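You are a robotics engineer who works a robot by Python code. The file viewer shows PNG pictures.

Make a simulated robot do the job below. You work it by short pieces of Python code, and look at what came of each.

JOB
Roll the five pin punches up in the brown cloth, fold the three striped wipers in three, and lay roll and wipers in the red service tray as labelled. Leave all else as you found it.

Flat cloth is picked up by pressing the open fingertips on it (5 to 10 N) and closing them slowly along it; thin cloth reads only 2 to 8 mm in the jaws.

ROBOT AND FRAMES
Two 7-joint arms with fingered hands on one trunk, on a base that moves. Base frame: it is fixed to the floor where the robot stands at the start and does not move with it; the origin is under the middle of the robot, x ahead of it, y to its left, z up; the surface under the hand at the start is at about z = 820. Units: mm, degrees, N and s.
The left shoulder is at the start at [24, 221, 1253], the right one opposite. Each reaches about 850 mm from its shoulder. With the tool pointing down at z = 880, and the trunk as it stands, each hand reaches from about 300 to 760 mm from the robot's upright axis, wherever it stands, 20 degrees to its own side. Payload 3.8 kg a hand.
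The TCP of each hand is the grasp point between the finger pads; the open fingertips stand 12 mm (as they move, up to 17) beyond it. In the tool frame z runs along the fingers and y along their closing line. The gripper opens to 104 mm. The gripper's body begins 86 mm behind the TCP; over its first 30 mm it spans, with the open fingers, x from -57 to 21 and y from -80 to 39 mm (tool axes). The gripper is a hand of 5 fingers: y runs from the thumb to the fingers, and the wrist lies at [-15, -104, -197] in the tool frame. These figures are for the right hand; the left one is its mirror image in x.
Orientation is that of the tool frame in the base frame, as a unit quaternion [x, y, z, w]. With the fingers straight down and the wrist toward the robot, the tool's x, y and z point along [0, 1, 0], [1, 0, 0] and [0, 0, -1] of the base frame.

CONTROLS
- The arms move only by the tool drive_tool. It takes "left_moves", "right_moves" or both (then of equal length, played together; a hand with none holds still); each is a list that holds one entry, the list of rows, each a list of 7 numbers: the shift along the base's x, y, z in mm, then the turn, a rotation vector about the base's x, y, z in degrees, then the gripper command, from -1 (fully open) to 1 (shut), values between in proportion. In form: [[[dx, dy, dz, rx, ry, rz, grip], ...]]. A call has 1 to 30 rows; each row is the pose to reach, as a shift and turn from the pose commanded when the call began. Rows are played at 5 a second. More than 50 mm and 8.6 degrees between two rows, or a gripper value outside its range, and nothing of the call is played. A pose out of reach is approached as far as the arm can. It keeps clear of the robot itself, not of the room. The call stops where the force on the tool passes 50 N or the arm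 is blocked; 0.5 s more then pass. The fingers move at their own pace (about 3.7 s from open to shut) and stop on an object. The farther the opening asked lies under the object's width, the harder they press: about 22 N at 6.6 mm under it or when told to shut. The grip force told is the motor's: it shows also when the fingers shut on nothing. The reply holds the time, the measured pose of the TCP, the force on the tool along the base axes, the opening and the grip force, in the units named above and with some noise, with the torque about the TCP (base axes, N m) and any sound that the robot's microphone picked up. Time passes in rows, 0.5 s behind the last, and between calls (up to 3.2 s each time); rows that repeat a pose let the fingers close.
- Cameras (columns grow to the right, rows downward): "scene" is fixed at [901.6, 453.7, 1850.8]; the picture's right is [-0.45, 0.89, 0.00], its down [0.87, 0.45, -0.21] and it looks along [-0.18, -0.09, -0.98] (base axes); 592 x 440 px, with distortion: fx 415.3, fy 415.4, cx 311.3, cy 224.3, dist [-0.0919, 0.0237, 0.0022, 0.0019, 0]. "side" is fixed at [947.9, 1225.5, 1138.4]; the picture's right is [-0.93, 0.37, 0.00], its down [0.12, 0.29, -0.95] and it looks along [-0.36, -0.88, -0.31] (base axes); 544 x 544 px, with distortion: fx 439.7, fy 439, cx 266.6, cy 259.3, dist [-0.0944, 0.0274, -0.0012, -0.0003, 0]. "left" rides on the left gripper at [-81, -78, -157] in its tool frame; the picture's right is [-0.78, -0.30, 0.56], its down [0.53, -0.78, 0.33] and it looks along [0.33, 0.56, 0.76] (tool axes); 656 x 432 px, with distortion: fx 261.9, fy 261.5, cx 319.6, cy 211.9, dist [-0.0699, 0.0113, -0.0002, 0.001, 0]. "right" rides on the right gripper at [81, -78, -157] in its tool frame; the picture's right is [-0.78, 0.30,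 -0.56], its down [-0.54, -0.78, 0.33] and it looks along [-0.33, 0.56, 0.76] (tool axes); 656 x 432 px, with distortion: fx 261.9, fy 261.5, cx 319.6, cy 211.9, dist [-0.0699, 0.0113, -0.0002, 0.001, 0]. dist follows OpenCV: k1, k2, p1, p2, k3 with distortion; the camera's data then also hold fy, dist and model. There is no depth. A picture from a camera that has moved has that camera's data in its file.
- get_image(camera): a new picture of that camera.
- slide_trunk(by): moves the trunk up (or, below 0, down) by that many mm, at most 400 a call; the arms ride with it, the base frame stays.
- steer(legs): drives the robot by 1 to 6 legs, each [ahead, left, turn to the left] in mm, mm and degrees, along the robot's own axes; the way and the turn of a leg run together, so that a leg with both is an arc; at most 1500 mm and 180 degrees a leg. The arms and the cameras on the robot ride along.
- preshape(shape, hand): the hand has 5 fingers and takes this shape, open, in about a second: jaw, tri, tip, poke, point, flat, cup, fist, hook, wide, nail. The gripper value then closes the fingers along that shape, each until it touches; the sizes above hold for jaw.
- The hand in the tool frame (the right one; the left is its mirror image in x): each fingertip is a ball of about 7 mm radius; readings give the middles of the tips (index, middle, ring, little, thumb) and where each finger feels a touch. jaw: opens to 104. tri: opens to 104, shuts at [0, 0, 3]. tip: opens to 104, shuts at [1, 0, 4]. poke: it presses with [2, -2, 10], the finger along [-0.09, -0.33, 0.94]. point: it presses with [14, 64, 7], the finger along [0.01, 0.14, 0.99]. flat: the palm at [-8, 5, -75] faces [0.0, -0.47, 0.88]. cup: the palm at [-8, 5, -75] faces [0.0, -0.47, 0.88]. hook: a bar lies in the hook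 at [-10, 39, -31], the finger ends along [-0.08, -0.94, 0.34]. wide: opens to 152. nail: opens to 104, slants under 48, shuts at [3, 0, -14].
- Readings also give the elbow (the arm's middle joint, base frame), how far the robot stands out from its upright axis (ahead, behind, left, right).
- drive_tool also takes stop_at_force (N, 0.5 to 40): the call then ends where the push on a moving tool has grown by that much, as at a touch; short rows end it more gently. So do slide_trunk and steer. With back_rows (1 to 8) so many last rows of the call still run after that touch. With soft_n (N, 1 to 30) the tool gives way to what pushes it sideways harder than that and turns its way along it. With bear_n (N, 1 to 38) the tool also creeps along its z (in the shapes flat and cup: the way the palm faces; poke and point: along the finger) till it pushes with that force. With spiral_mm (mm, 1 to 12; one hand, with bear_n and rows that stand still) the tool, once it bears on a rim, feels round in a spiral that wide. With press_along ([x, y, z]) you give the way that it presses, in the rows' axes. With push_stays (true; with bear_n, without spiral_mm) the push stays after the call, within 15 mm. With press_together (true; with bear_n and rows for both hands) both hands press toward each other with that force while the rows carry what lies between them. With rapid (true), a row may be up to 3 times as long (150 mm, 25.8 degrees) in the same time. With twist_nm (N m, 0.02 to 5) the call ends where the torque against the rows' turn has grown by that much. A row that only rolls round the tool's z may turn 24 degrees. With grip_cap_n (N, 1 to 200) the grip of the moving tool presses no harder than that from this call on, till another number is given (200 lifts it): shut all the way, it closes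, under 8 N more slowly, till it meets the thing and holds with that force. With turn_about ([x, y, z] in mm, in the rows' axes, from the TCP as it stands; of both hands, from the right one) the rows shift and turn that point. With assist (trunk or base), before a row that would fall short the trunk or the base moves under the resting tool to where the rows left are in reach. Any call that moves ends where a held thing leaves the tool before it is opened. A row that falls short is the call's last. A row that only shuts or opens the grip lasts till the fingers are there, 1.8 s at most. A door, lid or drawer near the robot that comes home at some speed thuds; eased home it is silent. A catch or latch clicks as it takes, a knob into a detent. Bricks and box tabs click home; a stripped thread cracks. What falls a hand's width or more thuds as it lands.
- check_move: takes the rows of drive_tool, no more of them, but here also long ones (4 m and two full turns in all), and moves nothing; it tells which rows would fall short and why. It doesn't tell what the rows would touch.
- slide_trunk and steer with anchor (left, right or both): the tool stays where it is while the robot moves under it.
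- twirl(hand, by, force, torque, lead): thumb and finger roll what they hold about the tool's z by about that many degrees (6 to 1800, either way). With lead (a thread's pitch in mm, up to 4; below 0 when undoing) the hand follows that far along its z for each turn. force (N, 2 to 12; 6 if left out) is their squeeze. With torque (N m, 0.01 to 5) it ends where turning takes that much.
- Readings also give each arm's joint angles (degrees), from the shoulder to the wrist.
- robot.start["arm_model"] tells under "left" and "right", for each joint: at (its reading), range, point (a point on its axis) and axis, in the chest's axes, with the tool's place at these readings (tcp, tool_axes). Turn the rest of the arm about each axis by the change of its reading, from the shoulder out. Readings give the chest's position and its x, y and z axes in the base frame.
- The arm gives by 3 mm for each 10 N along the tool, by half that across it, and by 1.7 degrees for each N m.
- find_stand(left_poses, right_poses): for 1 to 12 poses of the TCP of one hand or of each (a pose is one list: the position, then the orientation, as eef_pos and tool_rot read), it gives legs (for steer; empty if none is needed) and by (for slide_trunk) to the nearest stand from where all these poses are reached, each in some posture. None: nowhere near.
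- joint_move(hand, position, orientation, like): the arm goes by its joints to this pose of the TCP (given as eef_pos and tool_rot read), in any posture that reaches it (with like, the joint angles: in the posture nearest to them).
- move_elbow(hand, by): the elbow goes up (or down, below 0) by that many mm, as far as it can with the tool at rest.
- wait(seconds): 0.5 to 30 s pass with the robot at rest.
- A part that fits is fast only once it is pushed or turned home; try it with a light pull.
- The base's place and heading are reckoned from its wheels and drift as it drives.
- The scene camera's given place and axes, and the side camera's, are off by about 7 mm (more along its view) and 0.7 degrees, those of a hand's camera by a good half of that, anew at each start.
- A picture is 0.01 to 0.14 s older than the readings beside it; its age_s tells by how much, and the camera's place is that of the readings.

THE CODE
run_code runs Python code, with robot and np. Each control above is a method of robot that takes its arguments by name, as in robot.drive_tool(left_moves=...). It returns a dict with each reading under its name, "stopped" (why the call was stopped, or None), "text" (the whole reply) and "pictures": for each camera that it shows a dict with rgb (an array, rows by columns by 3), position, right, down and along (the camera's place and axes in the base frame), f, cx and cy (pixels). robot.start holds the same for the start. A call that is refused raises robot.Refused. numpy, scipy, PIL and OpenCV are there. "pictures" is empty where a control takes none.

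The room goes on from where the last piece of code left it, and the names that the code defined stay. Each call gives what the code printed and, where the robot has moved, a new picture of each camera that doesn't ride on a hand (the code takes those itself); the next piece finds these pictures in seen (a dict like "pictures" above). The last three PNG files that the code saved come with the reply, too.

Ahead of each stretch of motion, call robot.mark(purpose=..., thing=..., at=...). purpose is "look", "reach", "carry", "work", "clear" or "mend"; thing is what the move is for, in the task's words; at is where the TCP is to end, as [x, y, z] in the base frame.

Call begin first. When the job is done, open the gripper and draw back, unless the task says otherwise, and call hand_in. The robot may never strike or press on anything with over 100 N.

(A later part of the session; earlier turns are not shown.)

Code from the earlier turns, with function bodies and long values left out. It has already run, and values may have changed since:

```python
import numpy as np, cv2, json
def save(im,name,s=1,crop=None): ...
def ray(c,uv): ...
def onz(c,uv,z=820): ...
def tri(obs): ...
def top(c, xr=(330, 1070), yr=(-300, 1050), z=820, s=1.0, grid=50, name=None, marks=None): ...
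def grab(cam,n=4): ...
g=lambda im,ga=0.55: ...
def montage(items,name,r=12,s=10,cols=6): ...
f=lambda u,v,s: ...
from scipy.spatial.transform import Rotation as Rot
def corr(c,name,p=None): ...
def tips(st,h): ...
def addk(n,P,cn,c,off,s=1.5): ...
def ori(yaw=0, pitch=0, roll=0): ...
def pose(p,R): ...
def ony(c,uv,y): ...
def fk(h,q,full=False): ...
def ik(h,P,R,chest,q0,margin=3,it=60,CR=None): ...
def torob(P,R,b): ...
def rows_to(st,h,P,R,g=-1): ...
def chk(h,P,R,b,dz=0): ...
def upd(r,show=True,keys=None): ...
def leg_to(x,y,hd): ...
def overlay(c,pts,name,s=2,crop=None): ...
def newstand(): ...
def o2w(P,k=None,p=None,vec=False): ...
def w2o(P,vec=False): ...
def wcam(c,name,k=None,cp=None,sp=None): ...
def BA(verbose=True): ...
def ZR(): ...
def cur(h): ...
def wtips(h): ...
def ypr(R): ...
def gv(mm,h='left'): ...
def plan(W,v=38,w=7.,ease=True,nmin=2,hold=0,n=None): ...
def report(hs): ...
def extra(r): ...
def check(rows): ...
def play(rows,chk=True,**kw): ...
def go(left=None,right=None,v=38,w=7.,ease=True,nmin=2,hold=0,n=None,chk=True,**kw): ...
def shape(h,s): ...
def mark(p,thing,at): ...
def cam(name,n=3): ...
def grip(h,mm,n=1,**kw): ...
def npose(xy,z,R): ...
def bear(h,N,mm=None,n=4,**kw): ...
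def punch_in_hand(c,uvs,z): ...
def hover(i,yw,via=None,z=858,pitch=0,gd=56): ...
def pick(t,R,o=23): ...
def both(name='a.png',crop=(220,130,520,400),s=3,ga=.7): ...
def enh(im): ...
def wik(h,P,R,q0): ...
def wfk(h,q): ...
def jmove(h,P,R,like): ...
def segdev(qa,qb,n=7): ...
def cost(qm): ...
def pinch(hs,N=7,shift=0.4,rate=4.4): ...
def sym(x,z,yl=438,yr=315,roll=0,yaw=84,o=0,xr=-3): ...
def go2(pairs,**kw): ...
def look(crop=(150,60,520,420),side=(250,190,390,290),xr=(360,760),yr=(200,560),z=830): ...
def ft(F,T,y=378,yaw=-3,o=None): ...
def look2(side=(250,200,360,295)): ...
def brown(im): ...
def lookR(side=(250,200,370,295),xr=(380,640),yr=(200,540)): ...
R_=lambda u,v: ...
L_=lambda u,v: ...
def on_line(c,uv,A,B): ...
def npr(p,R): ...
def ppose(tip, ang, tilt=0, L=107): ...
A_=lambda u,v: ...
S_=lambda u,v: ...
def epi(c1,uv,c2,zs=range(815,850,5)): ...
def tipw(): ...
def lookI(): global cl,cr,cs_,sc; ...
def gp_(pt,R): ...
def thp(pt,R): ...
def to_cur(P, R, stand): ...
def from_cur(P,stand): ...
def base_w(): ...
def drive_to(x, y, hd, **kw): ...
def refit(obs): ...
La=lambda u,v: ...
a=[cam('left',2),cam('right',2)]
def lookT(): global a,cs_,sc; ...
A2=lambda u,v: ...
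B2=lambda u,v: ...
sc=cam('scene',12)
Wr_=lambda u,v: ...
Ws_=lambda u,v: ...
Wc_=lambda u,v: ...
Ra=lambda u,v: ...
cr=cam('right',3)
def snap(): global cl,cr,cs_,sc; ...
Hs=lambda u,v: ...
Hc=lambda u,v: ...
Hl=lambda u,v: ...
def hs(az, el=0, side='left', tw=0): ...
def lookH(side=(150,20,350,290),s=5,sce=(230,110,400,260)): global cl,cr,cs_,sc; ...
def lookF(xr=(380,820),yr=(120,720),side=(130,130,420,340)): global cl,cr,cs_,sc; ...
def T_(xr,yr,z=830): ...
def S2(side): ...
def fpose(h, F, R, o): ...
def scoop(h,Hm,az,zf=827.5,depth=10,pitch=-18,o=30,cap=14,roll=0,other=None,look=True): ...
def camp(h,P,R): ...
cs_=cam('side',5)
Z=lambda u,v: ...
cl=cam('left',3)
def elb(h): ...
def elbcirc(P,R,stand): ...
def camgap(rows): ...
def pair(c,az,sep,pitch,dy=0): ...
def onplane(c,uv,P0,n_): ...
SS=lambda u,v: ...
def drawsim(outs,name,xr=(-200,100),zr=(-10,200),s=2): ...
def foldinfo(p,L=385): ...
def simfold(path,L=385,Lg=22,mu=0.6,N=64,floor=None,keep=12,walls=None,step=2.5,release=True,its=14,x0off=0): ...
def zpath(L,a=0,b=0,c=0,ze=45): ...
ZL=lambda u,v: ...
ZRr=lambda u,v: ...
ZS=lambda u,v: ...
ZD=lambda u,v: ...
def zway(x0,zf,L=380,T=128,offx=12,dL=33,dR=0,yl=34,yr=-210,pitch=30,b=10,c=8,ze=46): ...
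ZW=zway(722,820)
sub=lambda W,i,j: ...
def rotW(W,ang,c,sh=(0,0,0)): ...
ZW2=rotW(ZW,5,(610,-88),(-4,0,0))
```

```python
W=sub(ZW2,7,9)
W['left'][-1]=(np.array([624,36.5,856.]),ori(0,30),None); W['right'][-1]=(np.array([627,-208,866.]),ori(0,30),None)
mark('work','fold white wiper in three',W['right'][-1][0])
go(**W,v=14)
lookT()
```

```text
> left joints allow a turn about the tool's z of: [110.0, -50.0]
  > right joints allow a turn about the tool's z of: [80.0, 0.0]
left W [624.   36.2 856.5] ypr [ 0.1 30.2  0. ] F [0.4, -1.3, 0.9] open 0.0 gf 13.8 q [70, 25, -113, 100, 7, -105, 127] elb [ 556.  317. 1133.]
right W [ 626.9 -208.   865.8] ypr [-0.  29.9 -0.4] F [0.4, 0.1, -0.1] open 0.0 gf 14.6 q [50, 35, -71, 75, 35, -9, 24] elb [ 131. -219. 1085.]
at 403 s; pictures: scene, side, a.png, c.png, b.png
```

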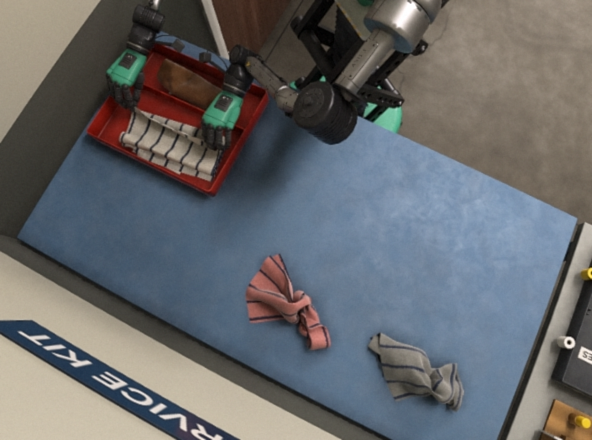

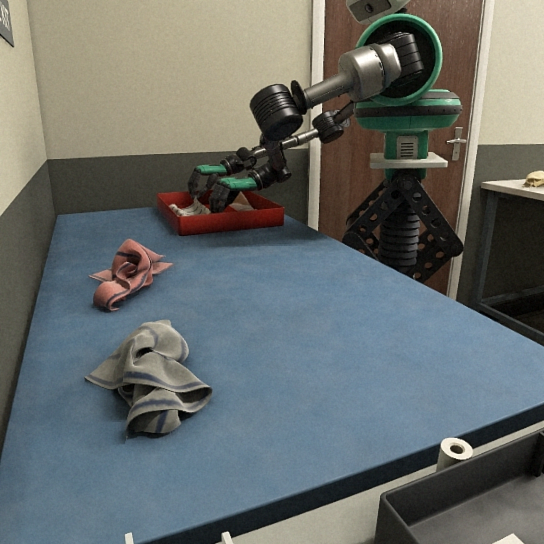

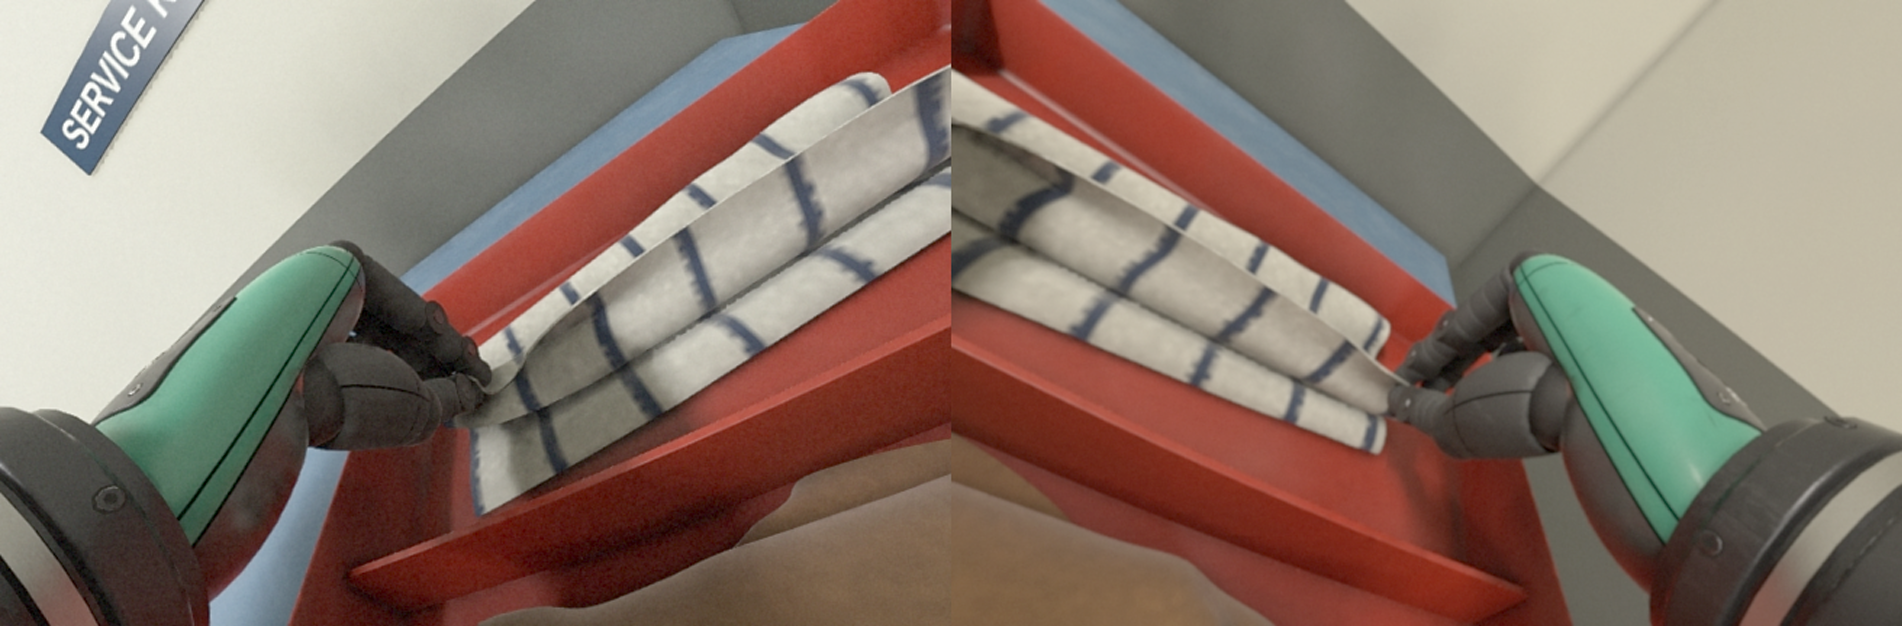

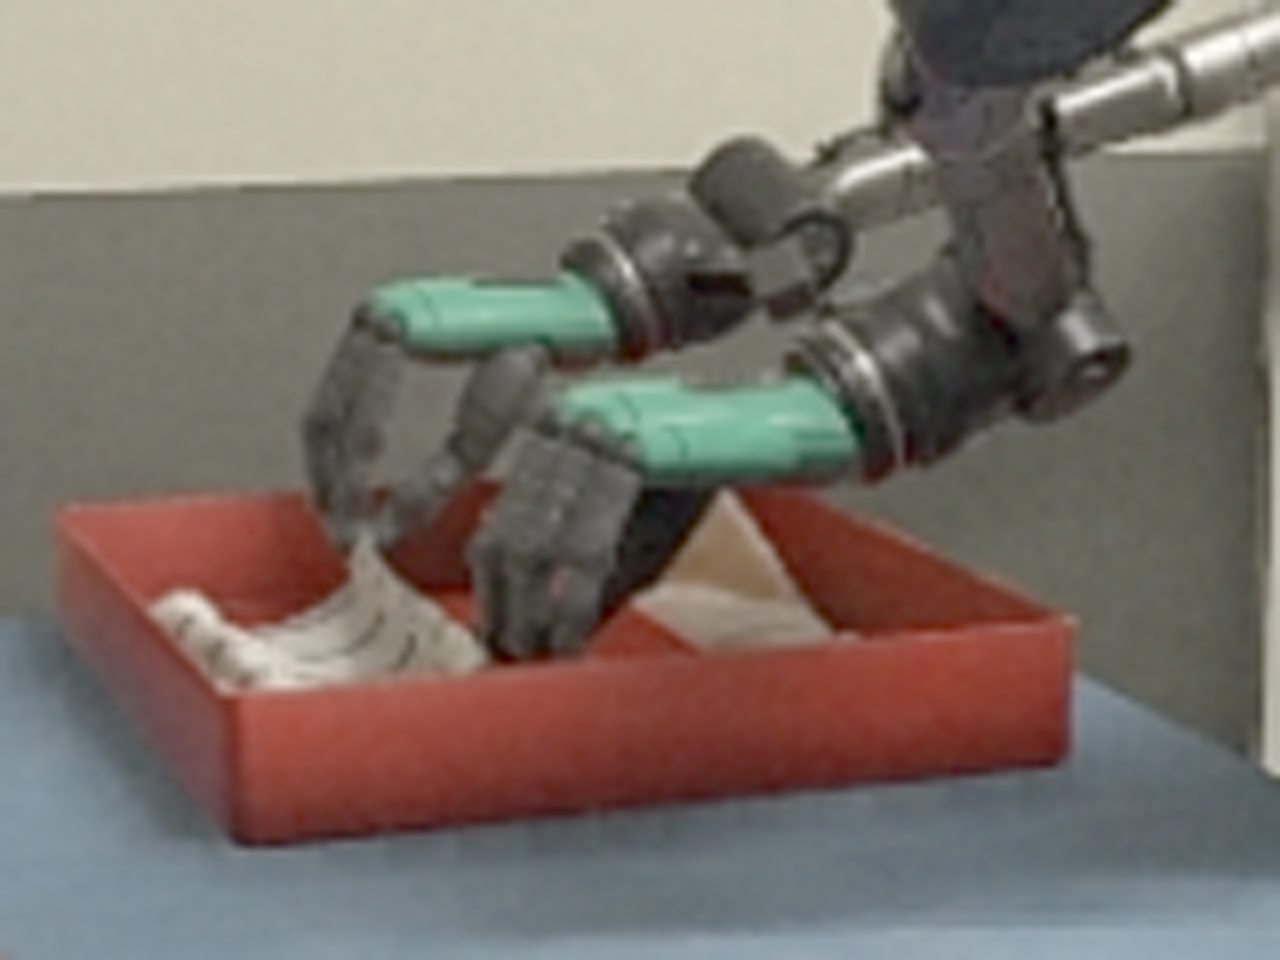

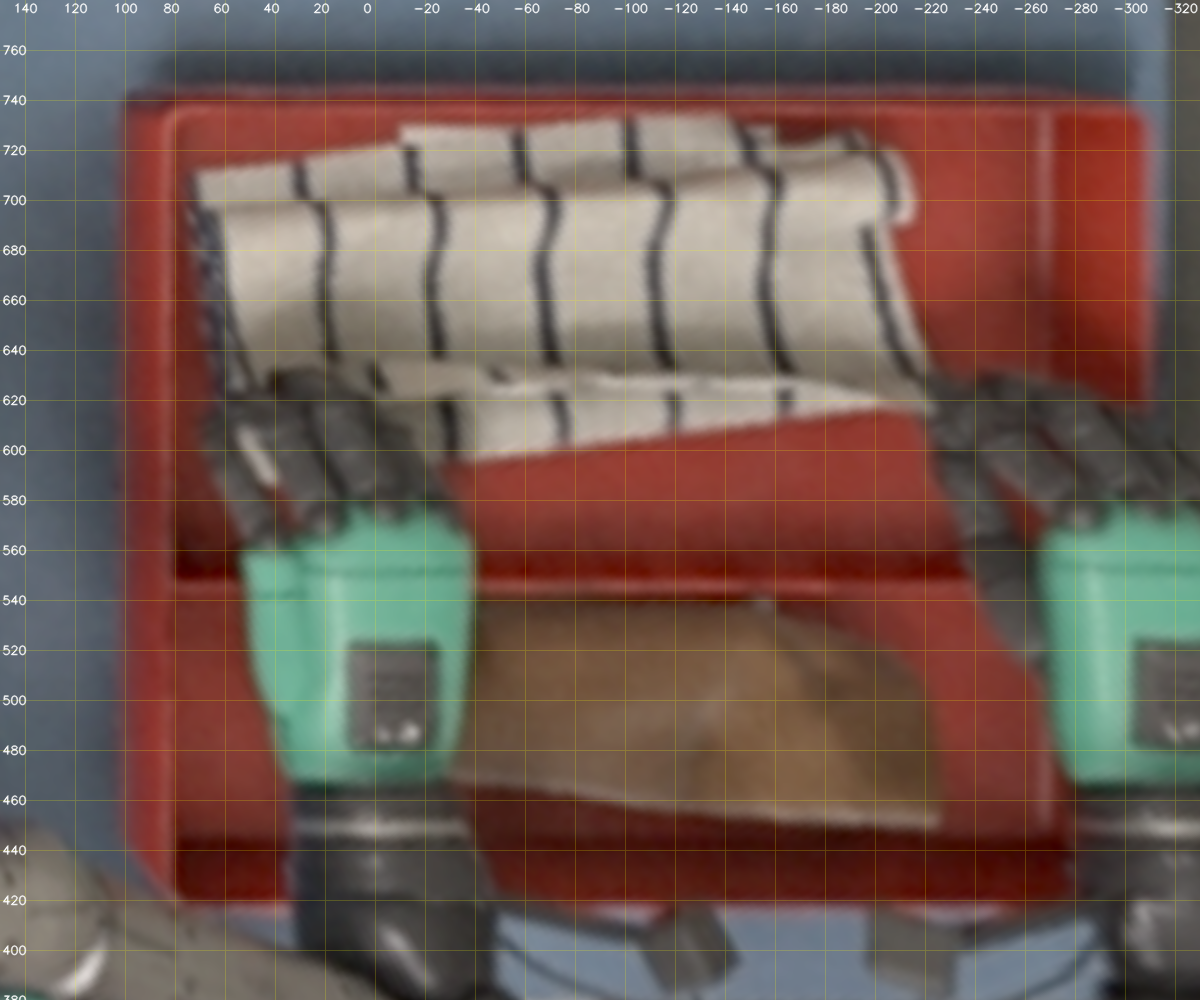

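```python
cl,cr=a
print('s4',tri([(cl,A2(683,230)),(cr,B2(1178,228))]))
print('s3',tri([(cl,A2(792,157)),(cr,B2(1268,287))]))
print('s5',tri([(cl,A2(597,297)),(cr,B2(1068,177))]))
print('s2',tri([(cl,A2(935,75)),(cr,B2(1347,345))]))
print('low s4',tri([(cl,A2(713,310)),(cr,B2(1122,292))]),'s3',tri([(cl,A2(815,245)),(cr,B2(1222,343))]))
print('f1 s4',tri([(cl,A2(758,353)),(cr,B2(1080,337))]),'s3',tri([(cl,A2(870,280)),(cr,B2(1195,385))]))
print('f1top s4',tri([(cl,A2(728,320)),(cr,B2(1112,300))]))
print('f2 s4',tri([(cl,A2(625,240)),(cr,B2(1190,207))]),'s3',tri([(cl,A2(690,187)),(cr,B2(1263,243))]),'s2',tri([(cl,A2(760,137)),(cr,B2(1325,281))]))
save(g(cl['rgb'],.7),'a.png',4.5,crop=(280,20,656,380))
save(g(cr['rgb'],.7),'b.png',4.5,crop=(0,30,350,340))
```

```text
s4 (array([634.4, -81.3, 862.5]), [array([-3.2, -3.8]), array([-2.6,  4.1])])
s3 (array([ 628.7, -124.8,  866.5]), [array([-2.8, -2.9]), array([-1.7,  3. ])])
s5 (array([633.6, -37.3, 856.2]), [array([-2. , -2.5]), array([-2. ,  3.1])])
s2 (array([ 620.3, -166.4,  868.4]), [array([-3.4, -2.7]), array([-1.4,  2.7])])
low s4 (array([625.5, -75.1, 824.8]), [array([-2.9, -3.5]), array([-2.6,  3.8])]) s3 (array([ 628.5, -122.1,  825.3]), [array([-3.2, -3.2]), array([-2. ,  3.3])])
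f1 s4 (array([599.2, -76.7, 818.8]), [array([-3.6, -4.2]), array([-3.3,  4.4])]) s3 (array([ 604.1, -122.5,  819.6]), [array([-4.1, -3.8]), array([-2.3,  3.9])])
f1top s4 (array([615.2, -76.1, 826.9]), [array([-4.1, -5.1]), array([-3.9,  5.2])])
f2 s4 (array([693.1, -65.8, 841. ]), [array([-1.8, -2.1]), array([-1.5,  2.5])]) s3 (array([ 694.2, -109. ,  846.6]), [array([-2.3, -2.8]), array([-1.7,  2.9])]) s2 (array([ 699.1, -152. ,  845.9]), [array([-2.5, -2.8]), array([-1.6,  2.7])])
at 403 s; pictures: a.png, b.png
```

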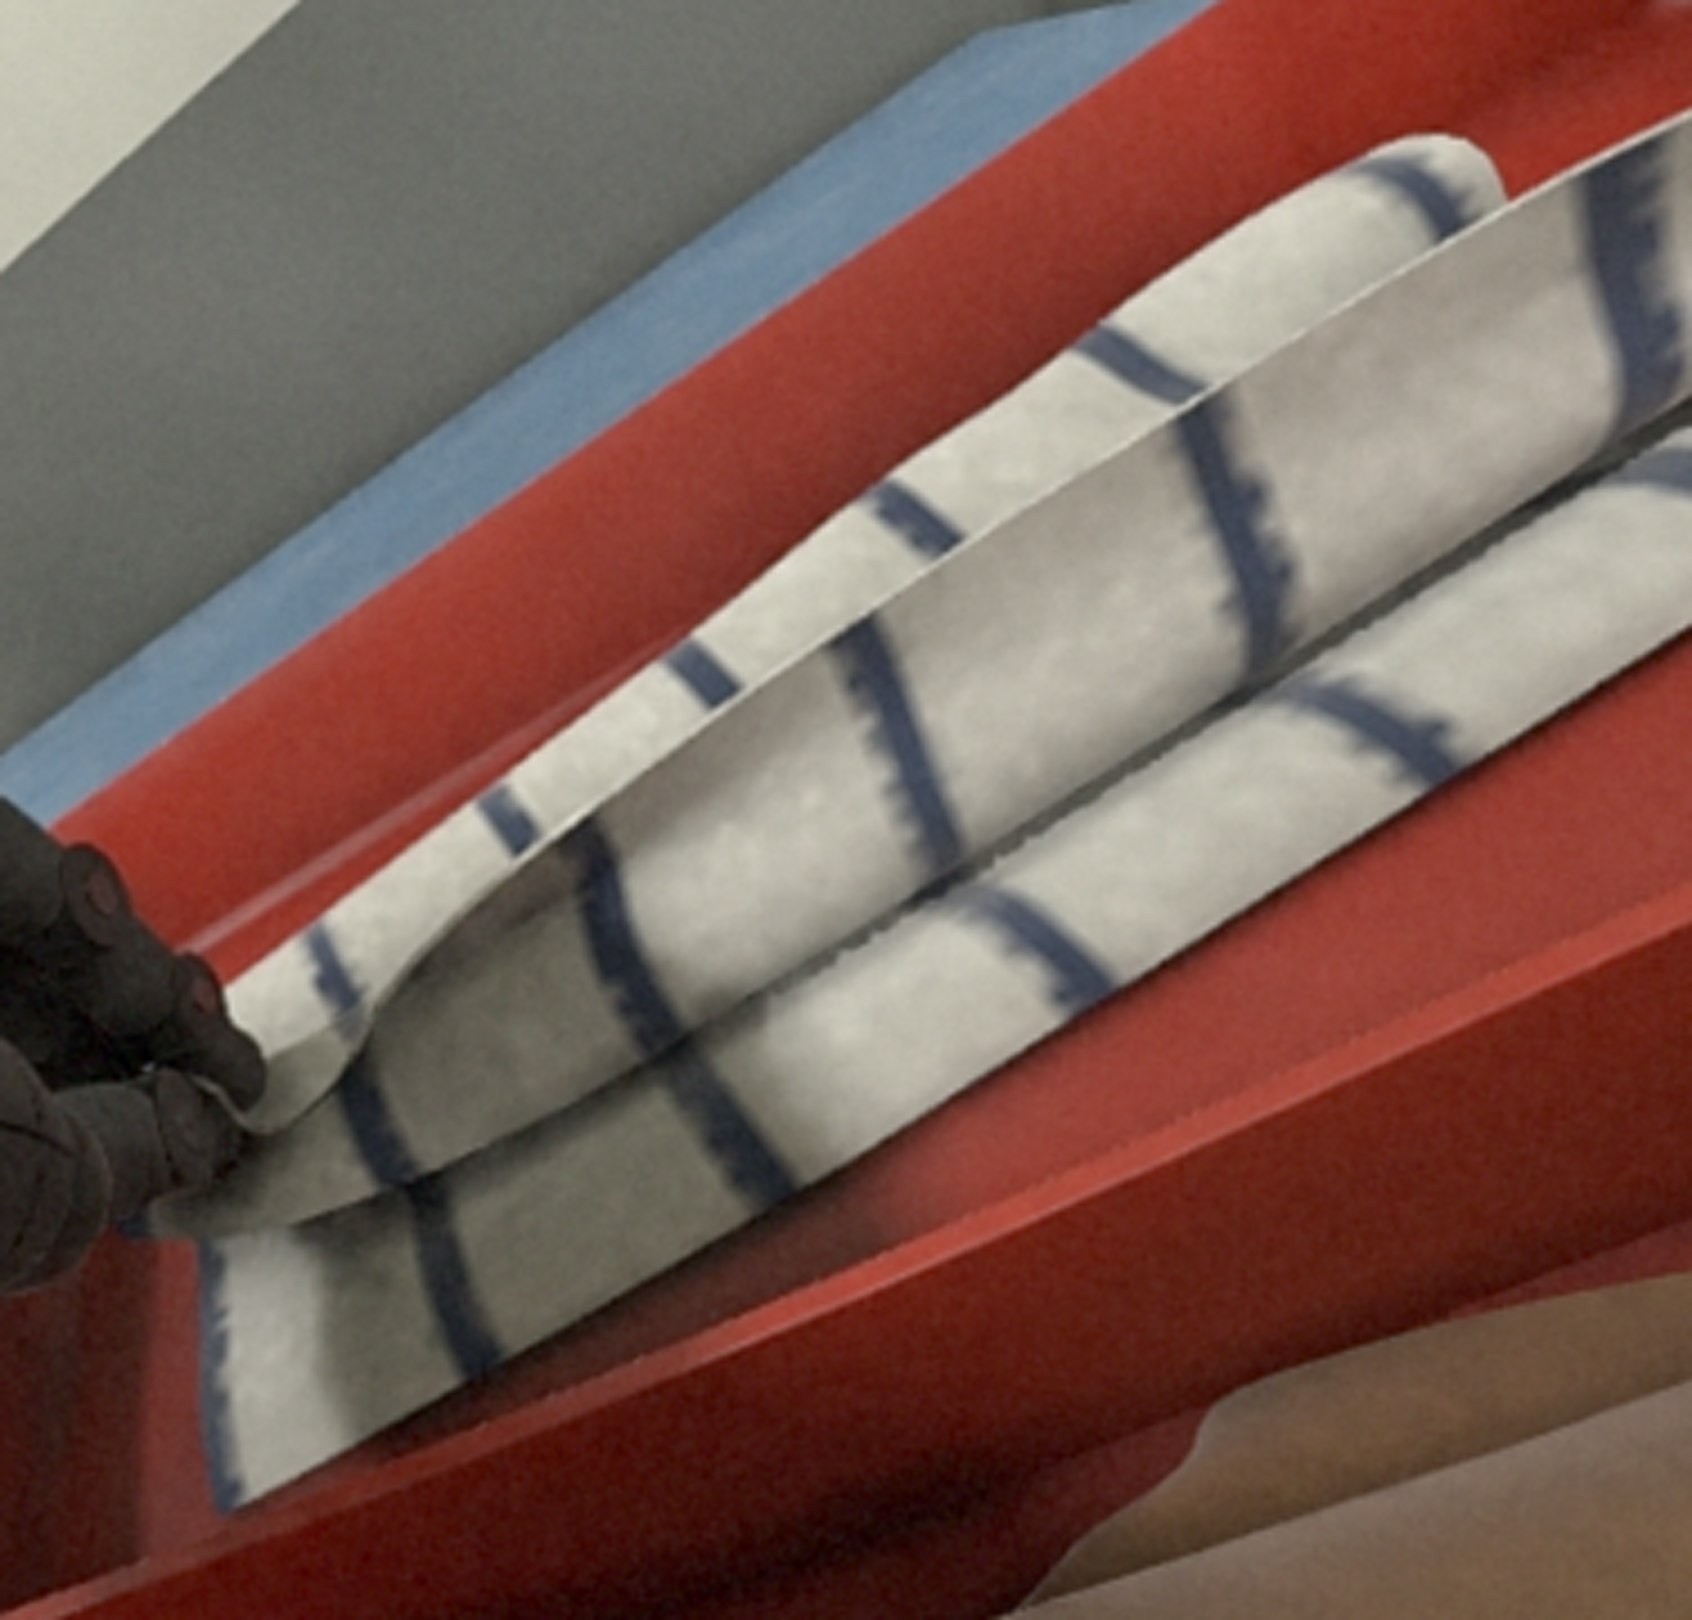

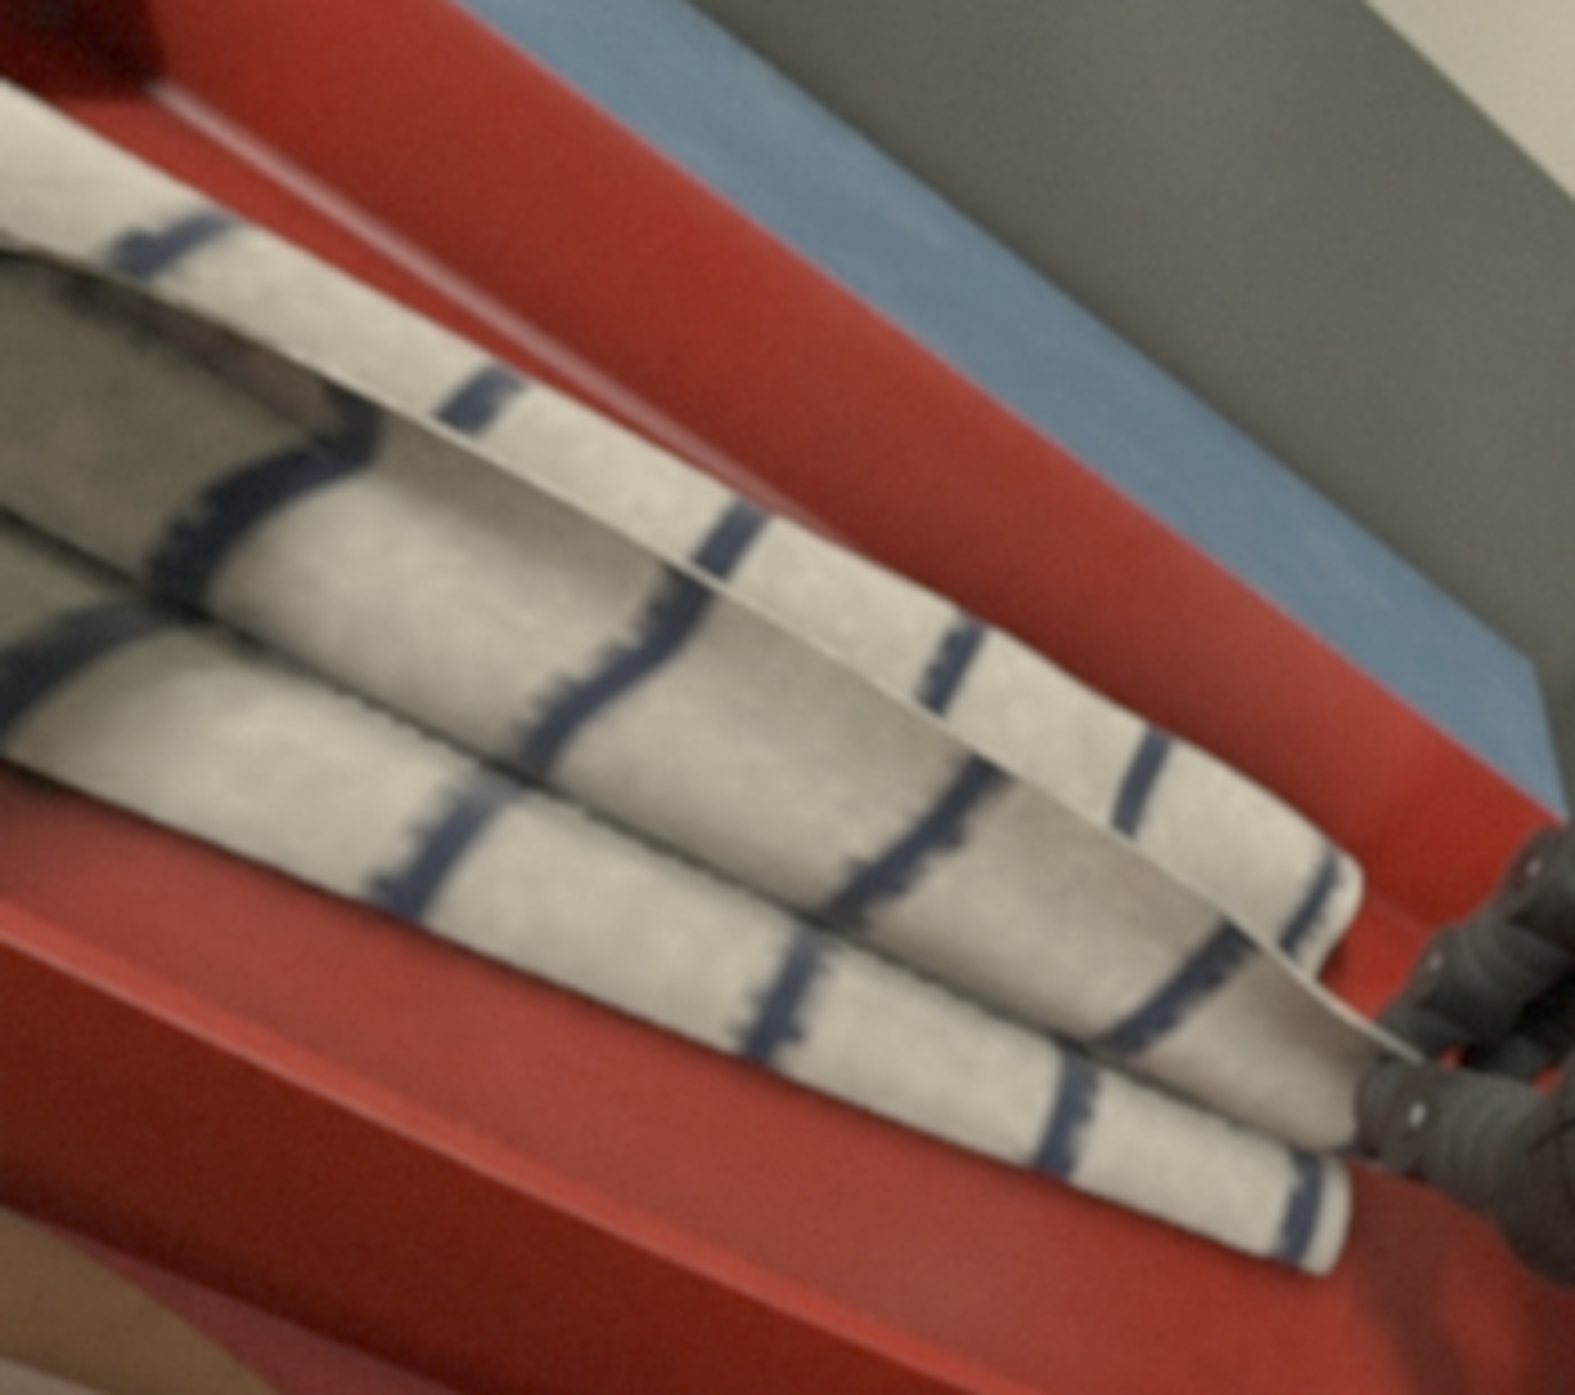

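```python
R=ori(0,30)
mark('work','fold white wiper in three',[607,-208,852])
go(left=[([603,35,847],R,None)],right=[([607,-208,852],R,None)],n=4)
mark('clear','white wiper',[590,-208,900])
go(left=[([601,35,851],R,24),([590,37,864],R,30),([582,37,900],R,30)],right=[([605,-208,856],R,24),([594,-212,868],R,30),([586,-212,905],R,30)],n=11,ease=False)
lookT()
```

```text
> left joints allow a turn about the tool's z of: [110.0, -50.0]
  > right joints allow a turn about the tool's z of: [70.0, -90.0]
left W [603.1  35.2 846.8] ypr [-0.3 30.2 -0. ] F [0.0, -0.8, 1.2] open 0.0 gf 13.7 q [68, 23, -113, 100, 5, -107, 128] elb [ 549.  311. 1123.]
right W [ 606.5 -208.1  852.3] ypr [ 0.  29.7  0.1] F [0.5, -0.2, 0.1] open 0.0 gf 13.9 q [47, 37, -69, 77, 34, -8, 24] elb [ 113. -220. 1078.]
  > left joints allow a turn about the tool's z of: [110.0, 0.0]
  > right joints allow a turn about the tool's z of: [220.0, -10.0]
left W [582.   36.4 900.7] ypr [ 0.2 29.9 -0.1] F [-0.1, -0.7, 0.5] open 29.9 gf 0.1 q [72, 24, -110, 109, 8, -114, 126] elb [ 558.  313. 1142.]
right W [ 586.2 -212.3  904.3] ypr [ 0.  30.1  0.3] F [0.2, -0.4, -0.3] open 31.3 gf 0.3 q [48, 45, -67, 89, 35, -14, 26] elb [  83. -240. 1099.]
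at 407 s; pictures: scene, side, a.png, c.png, b.png
```

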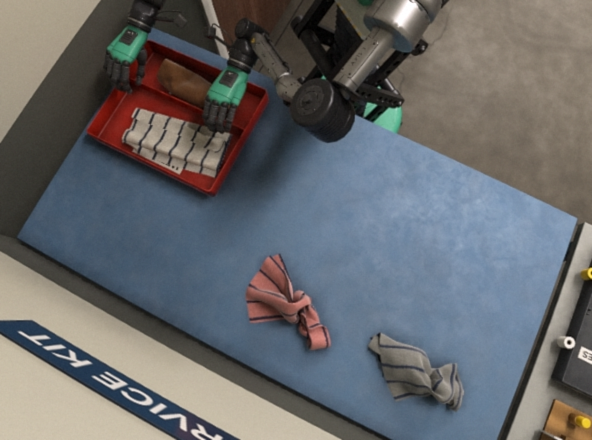

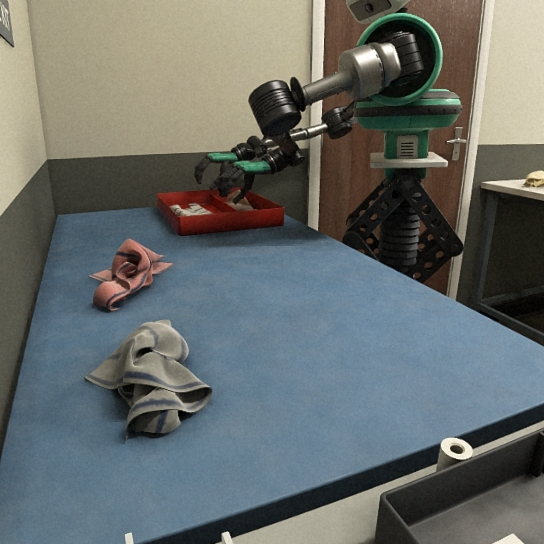

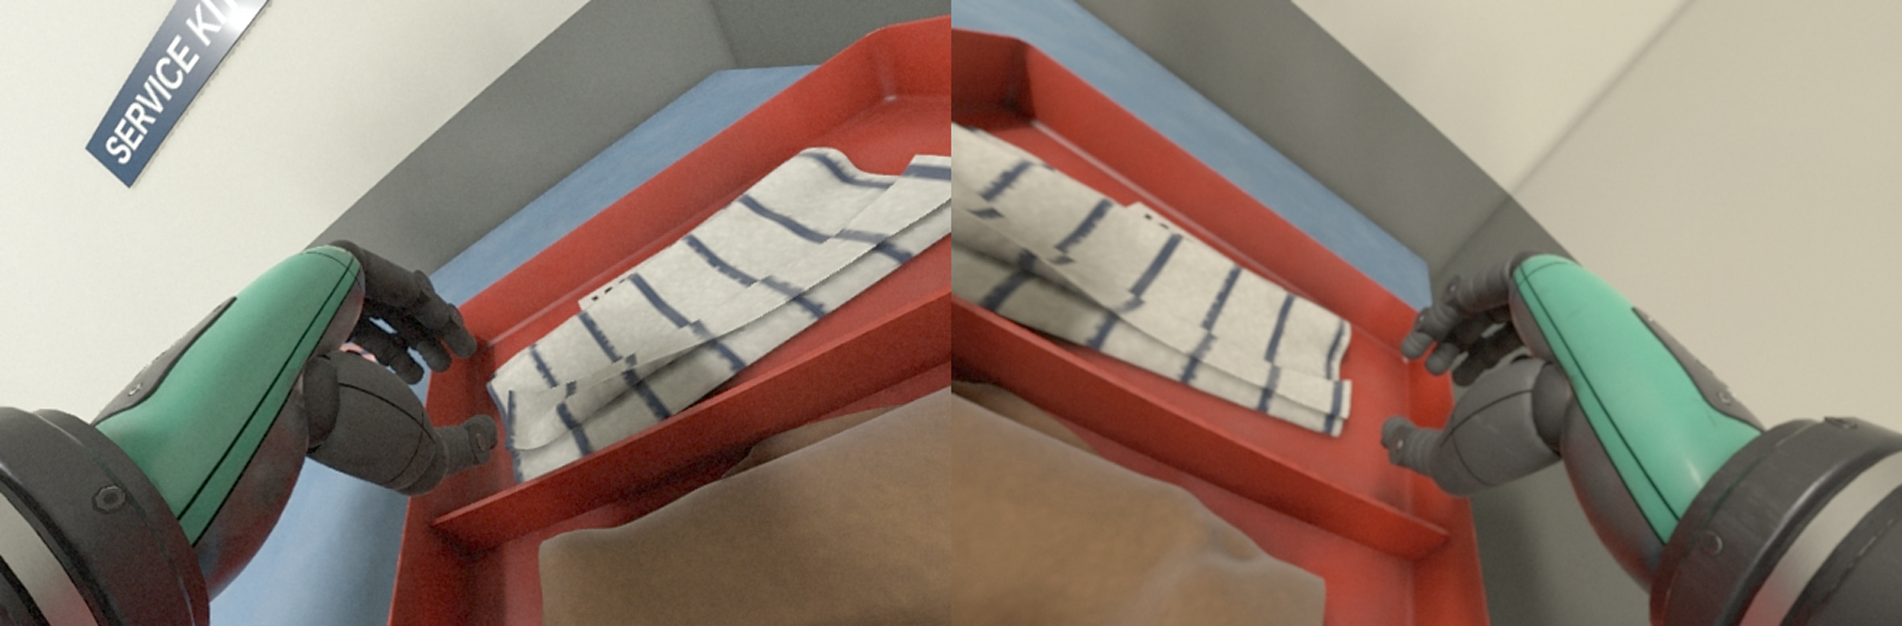

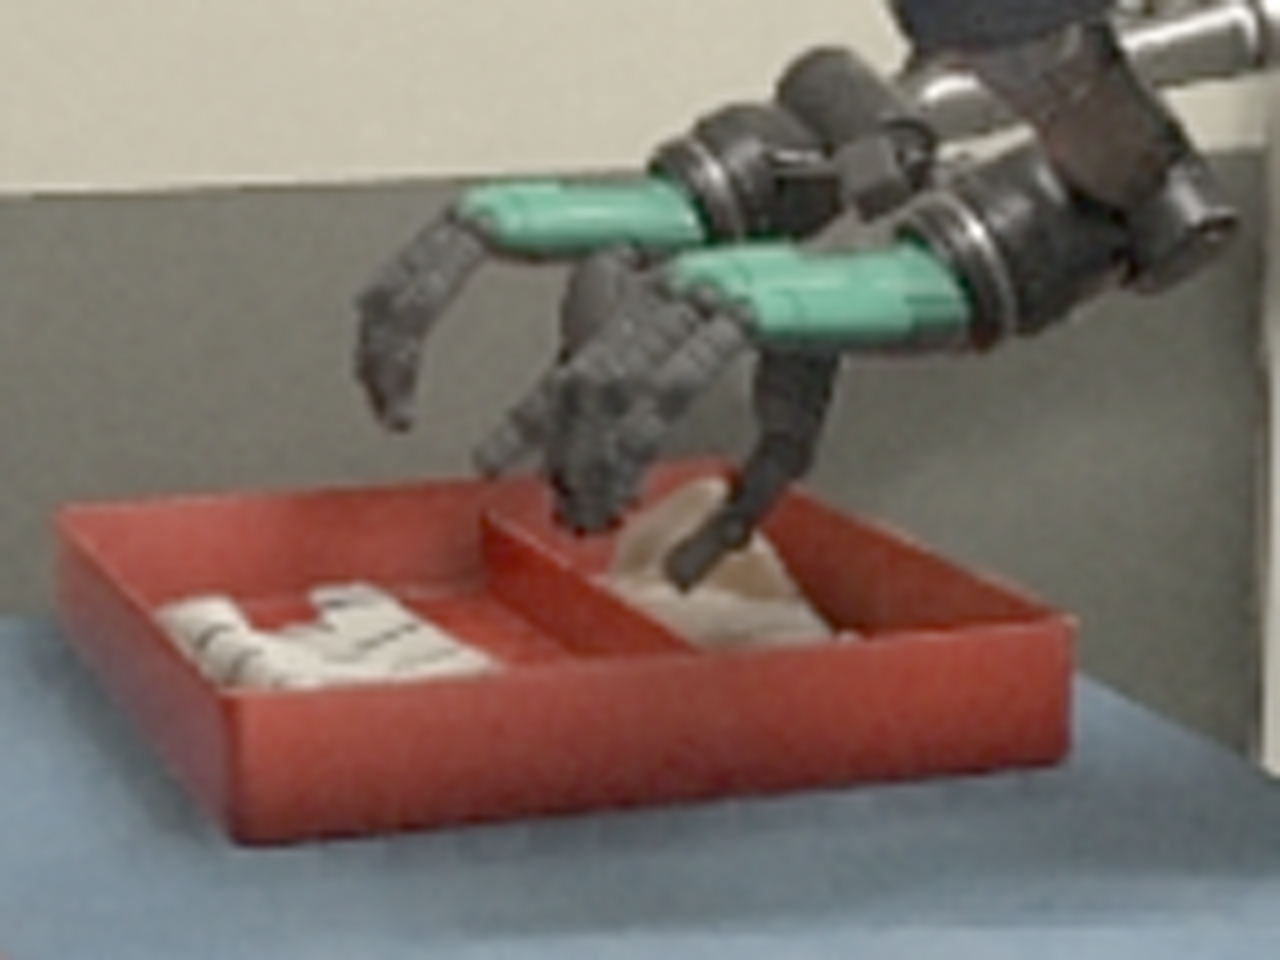

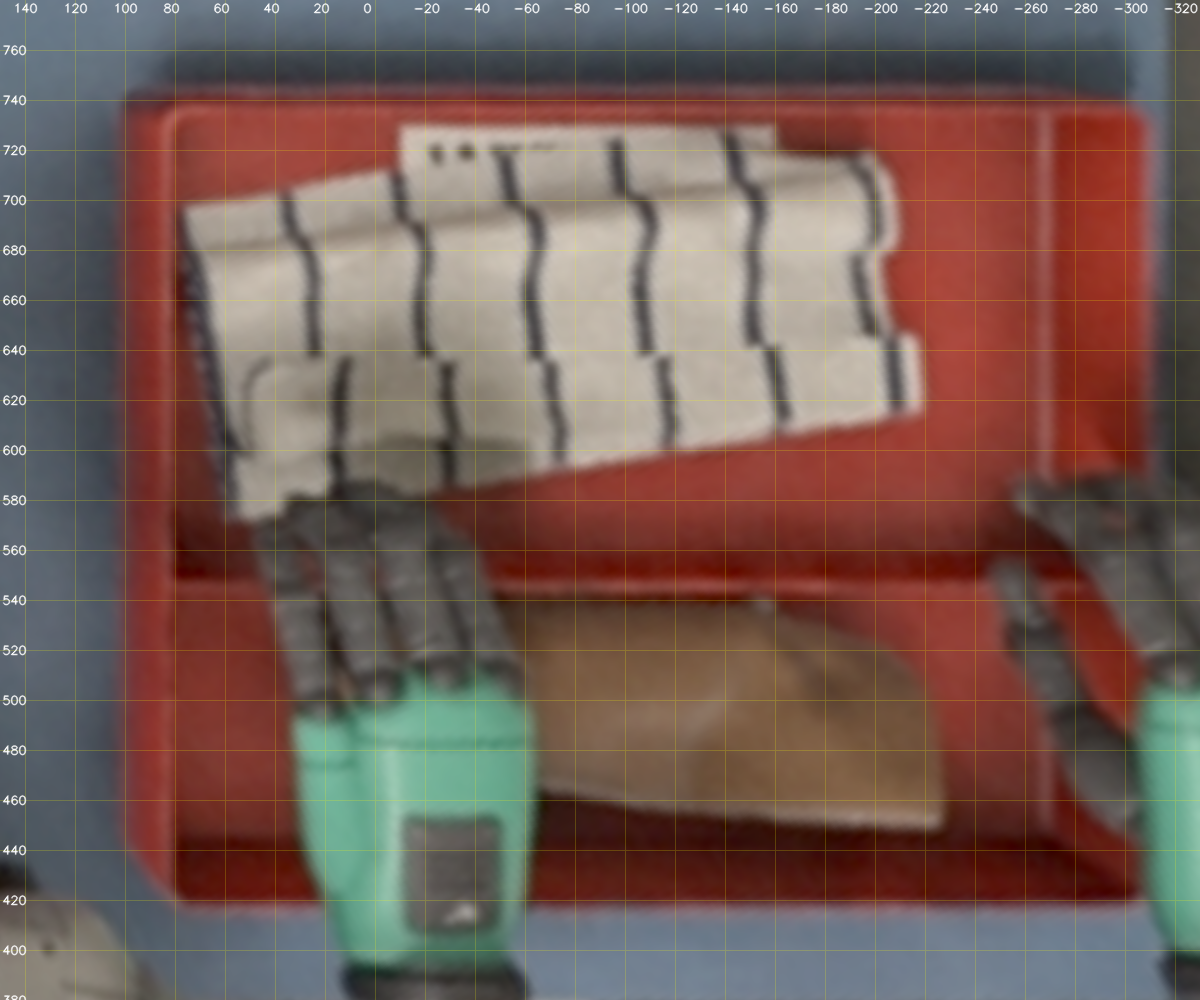

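```python
cl=cam('left',4); cr=cam('right',4); cs_=cam('side',8)
save(g(cl['rgb'],.8),'a.png',5,crop=(320,85,656,350))
save(g(cr['rgb'],.8),'b.png',5.5,crop=(0,70,300,320))
save(g(cs_['rgb'],.7),'c.png',20,crop=(160,192,230,225))
```

```text
at 407 s; pictures: a.png, b.png, c.png
```

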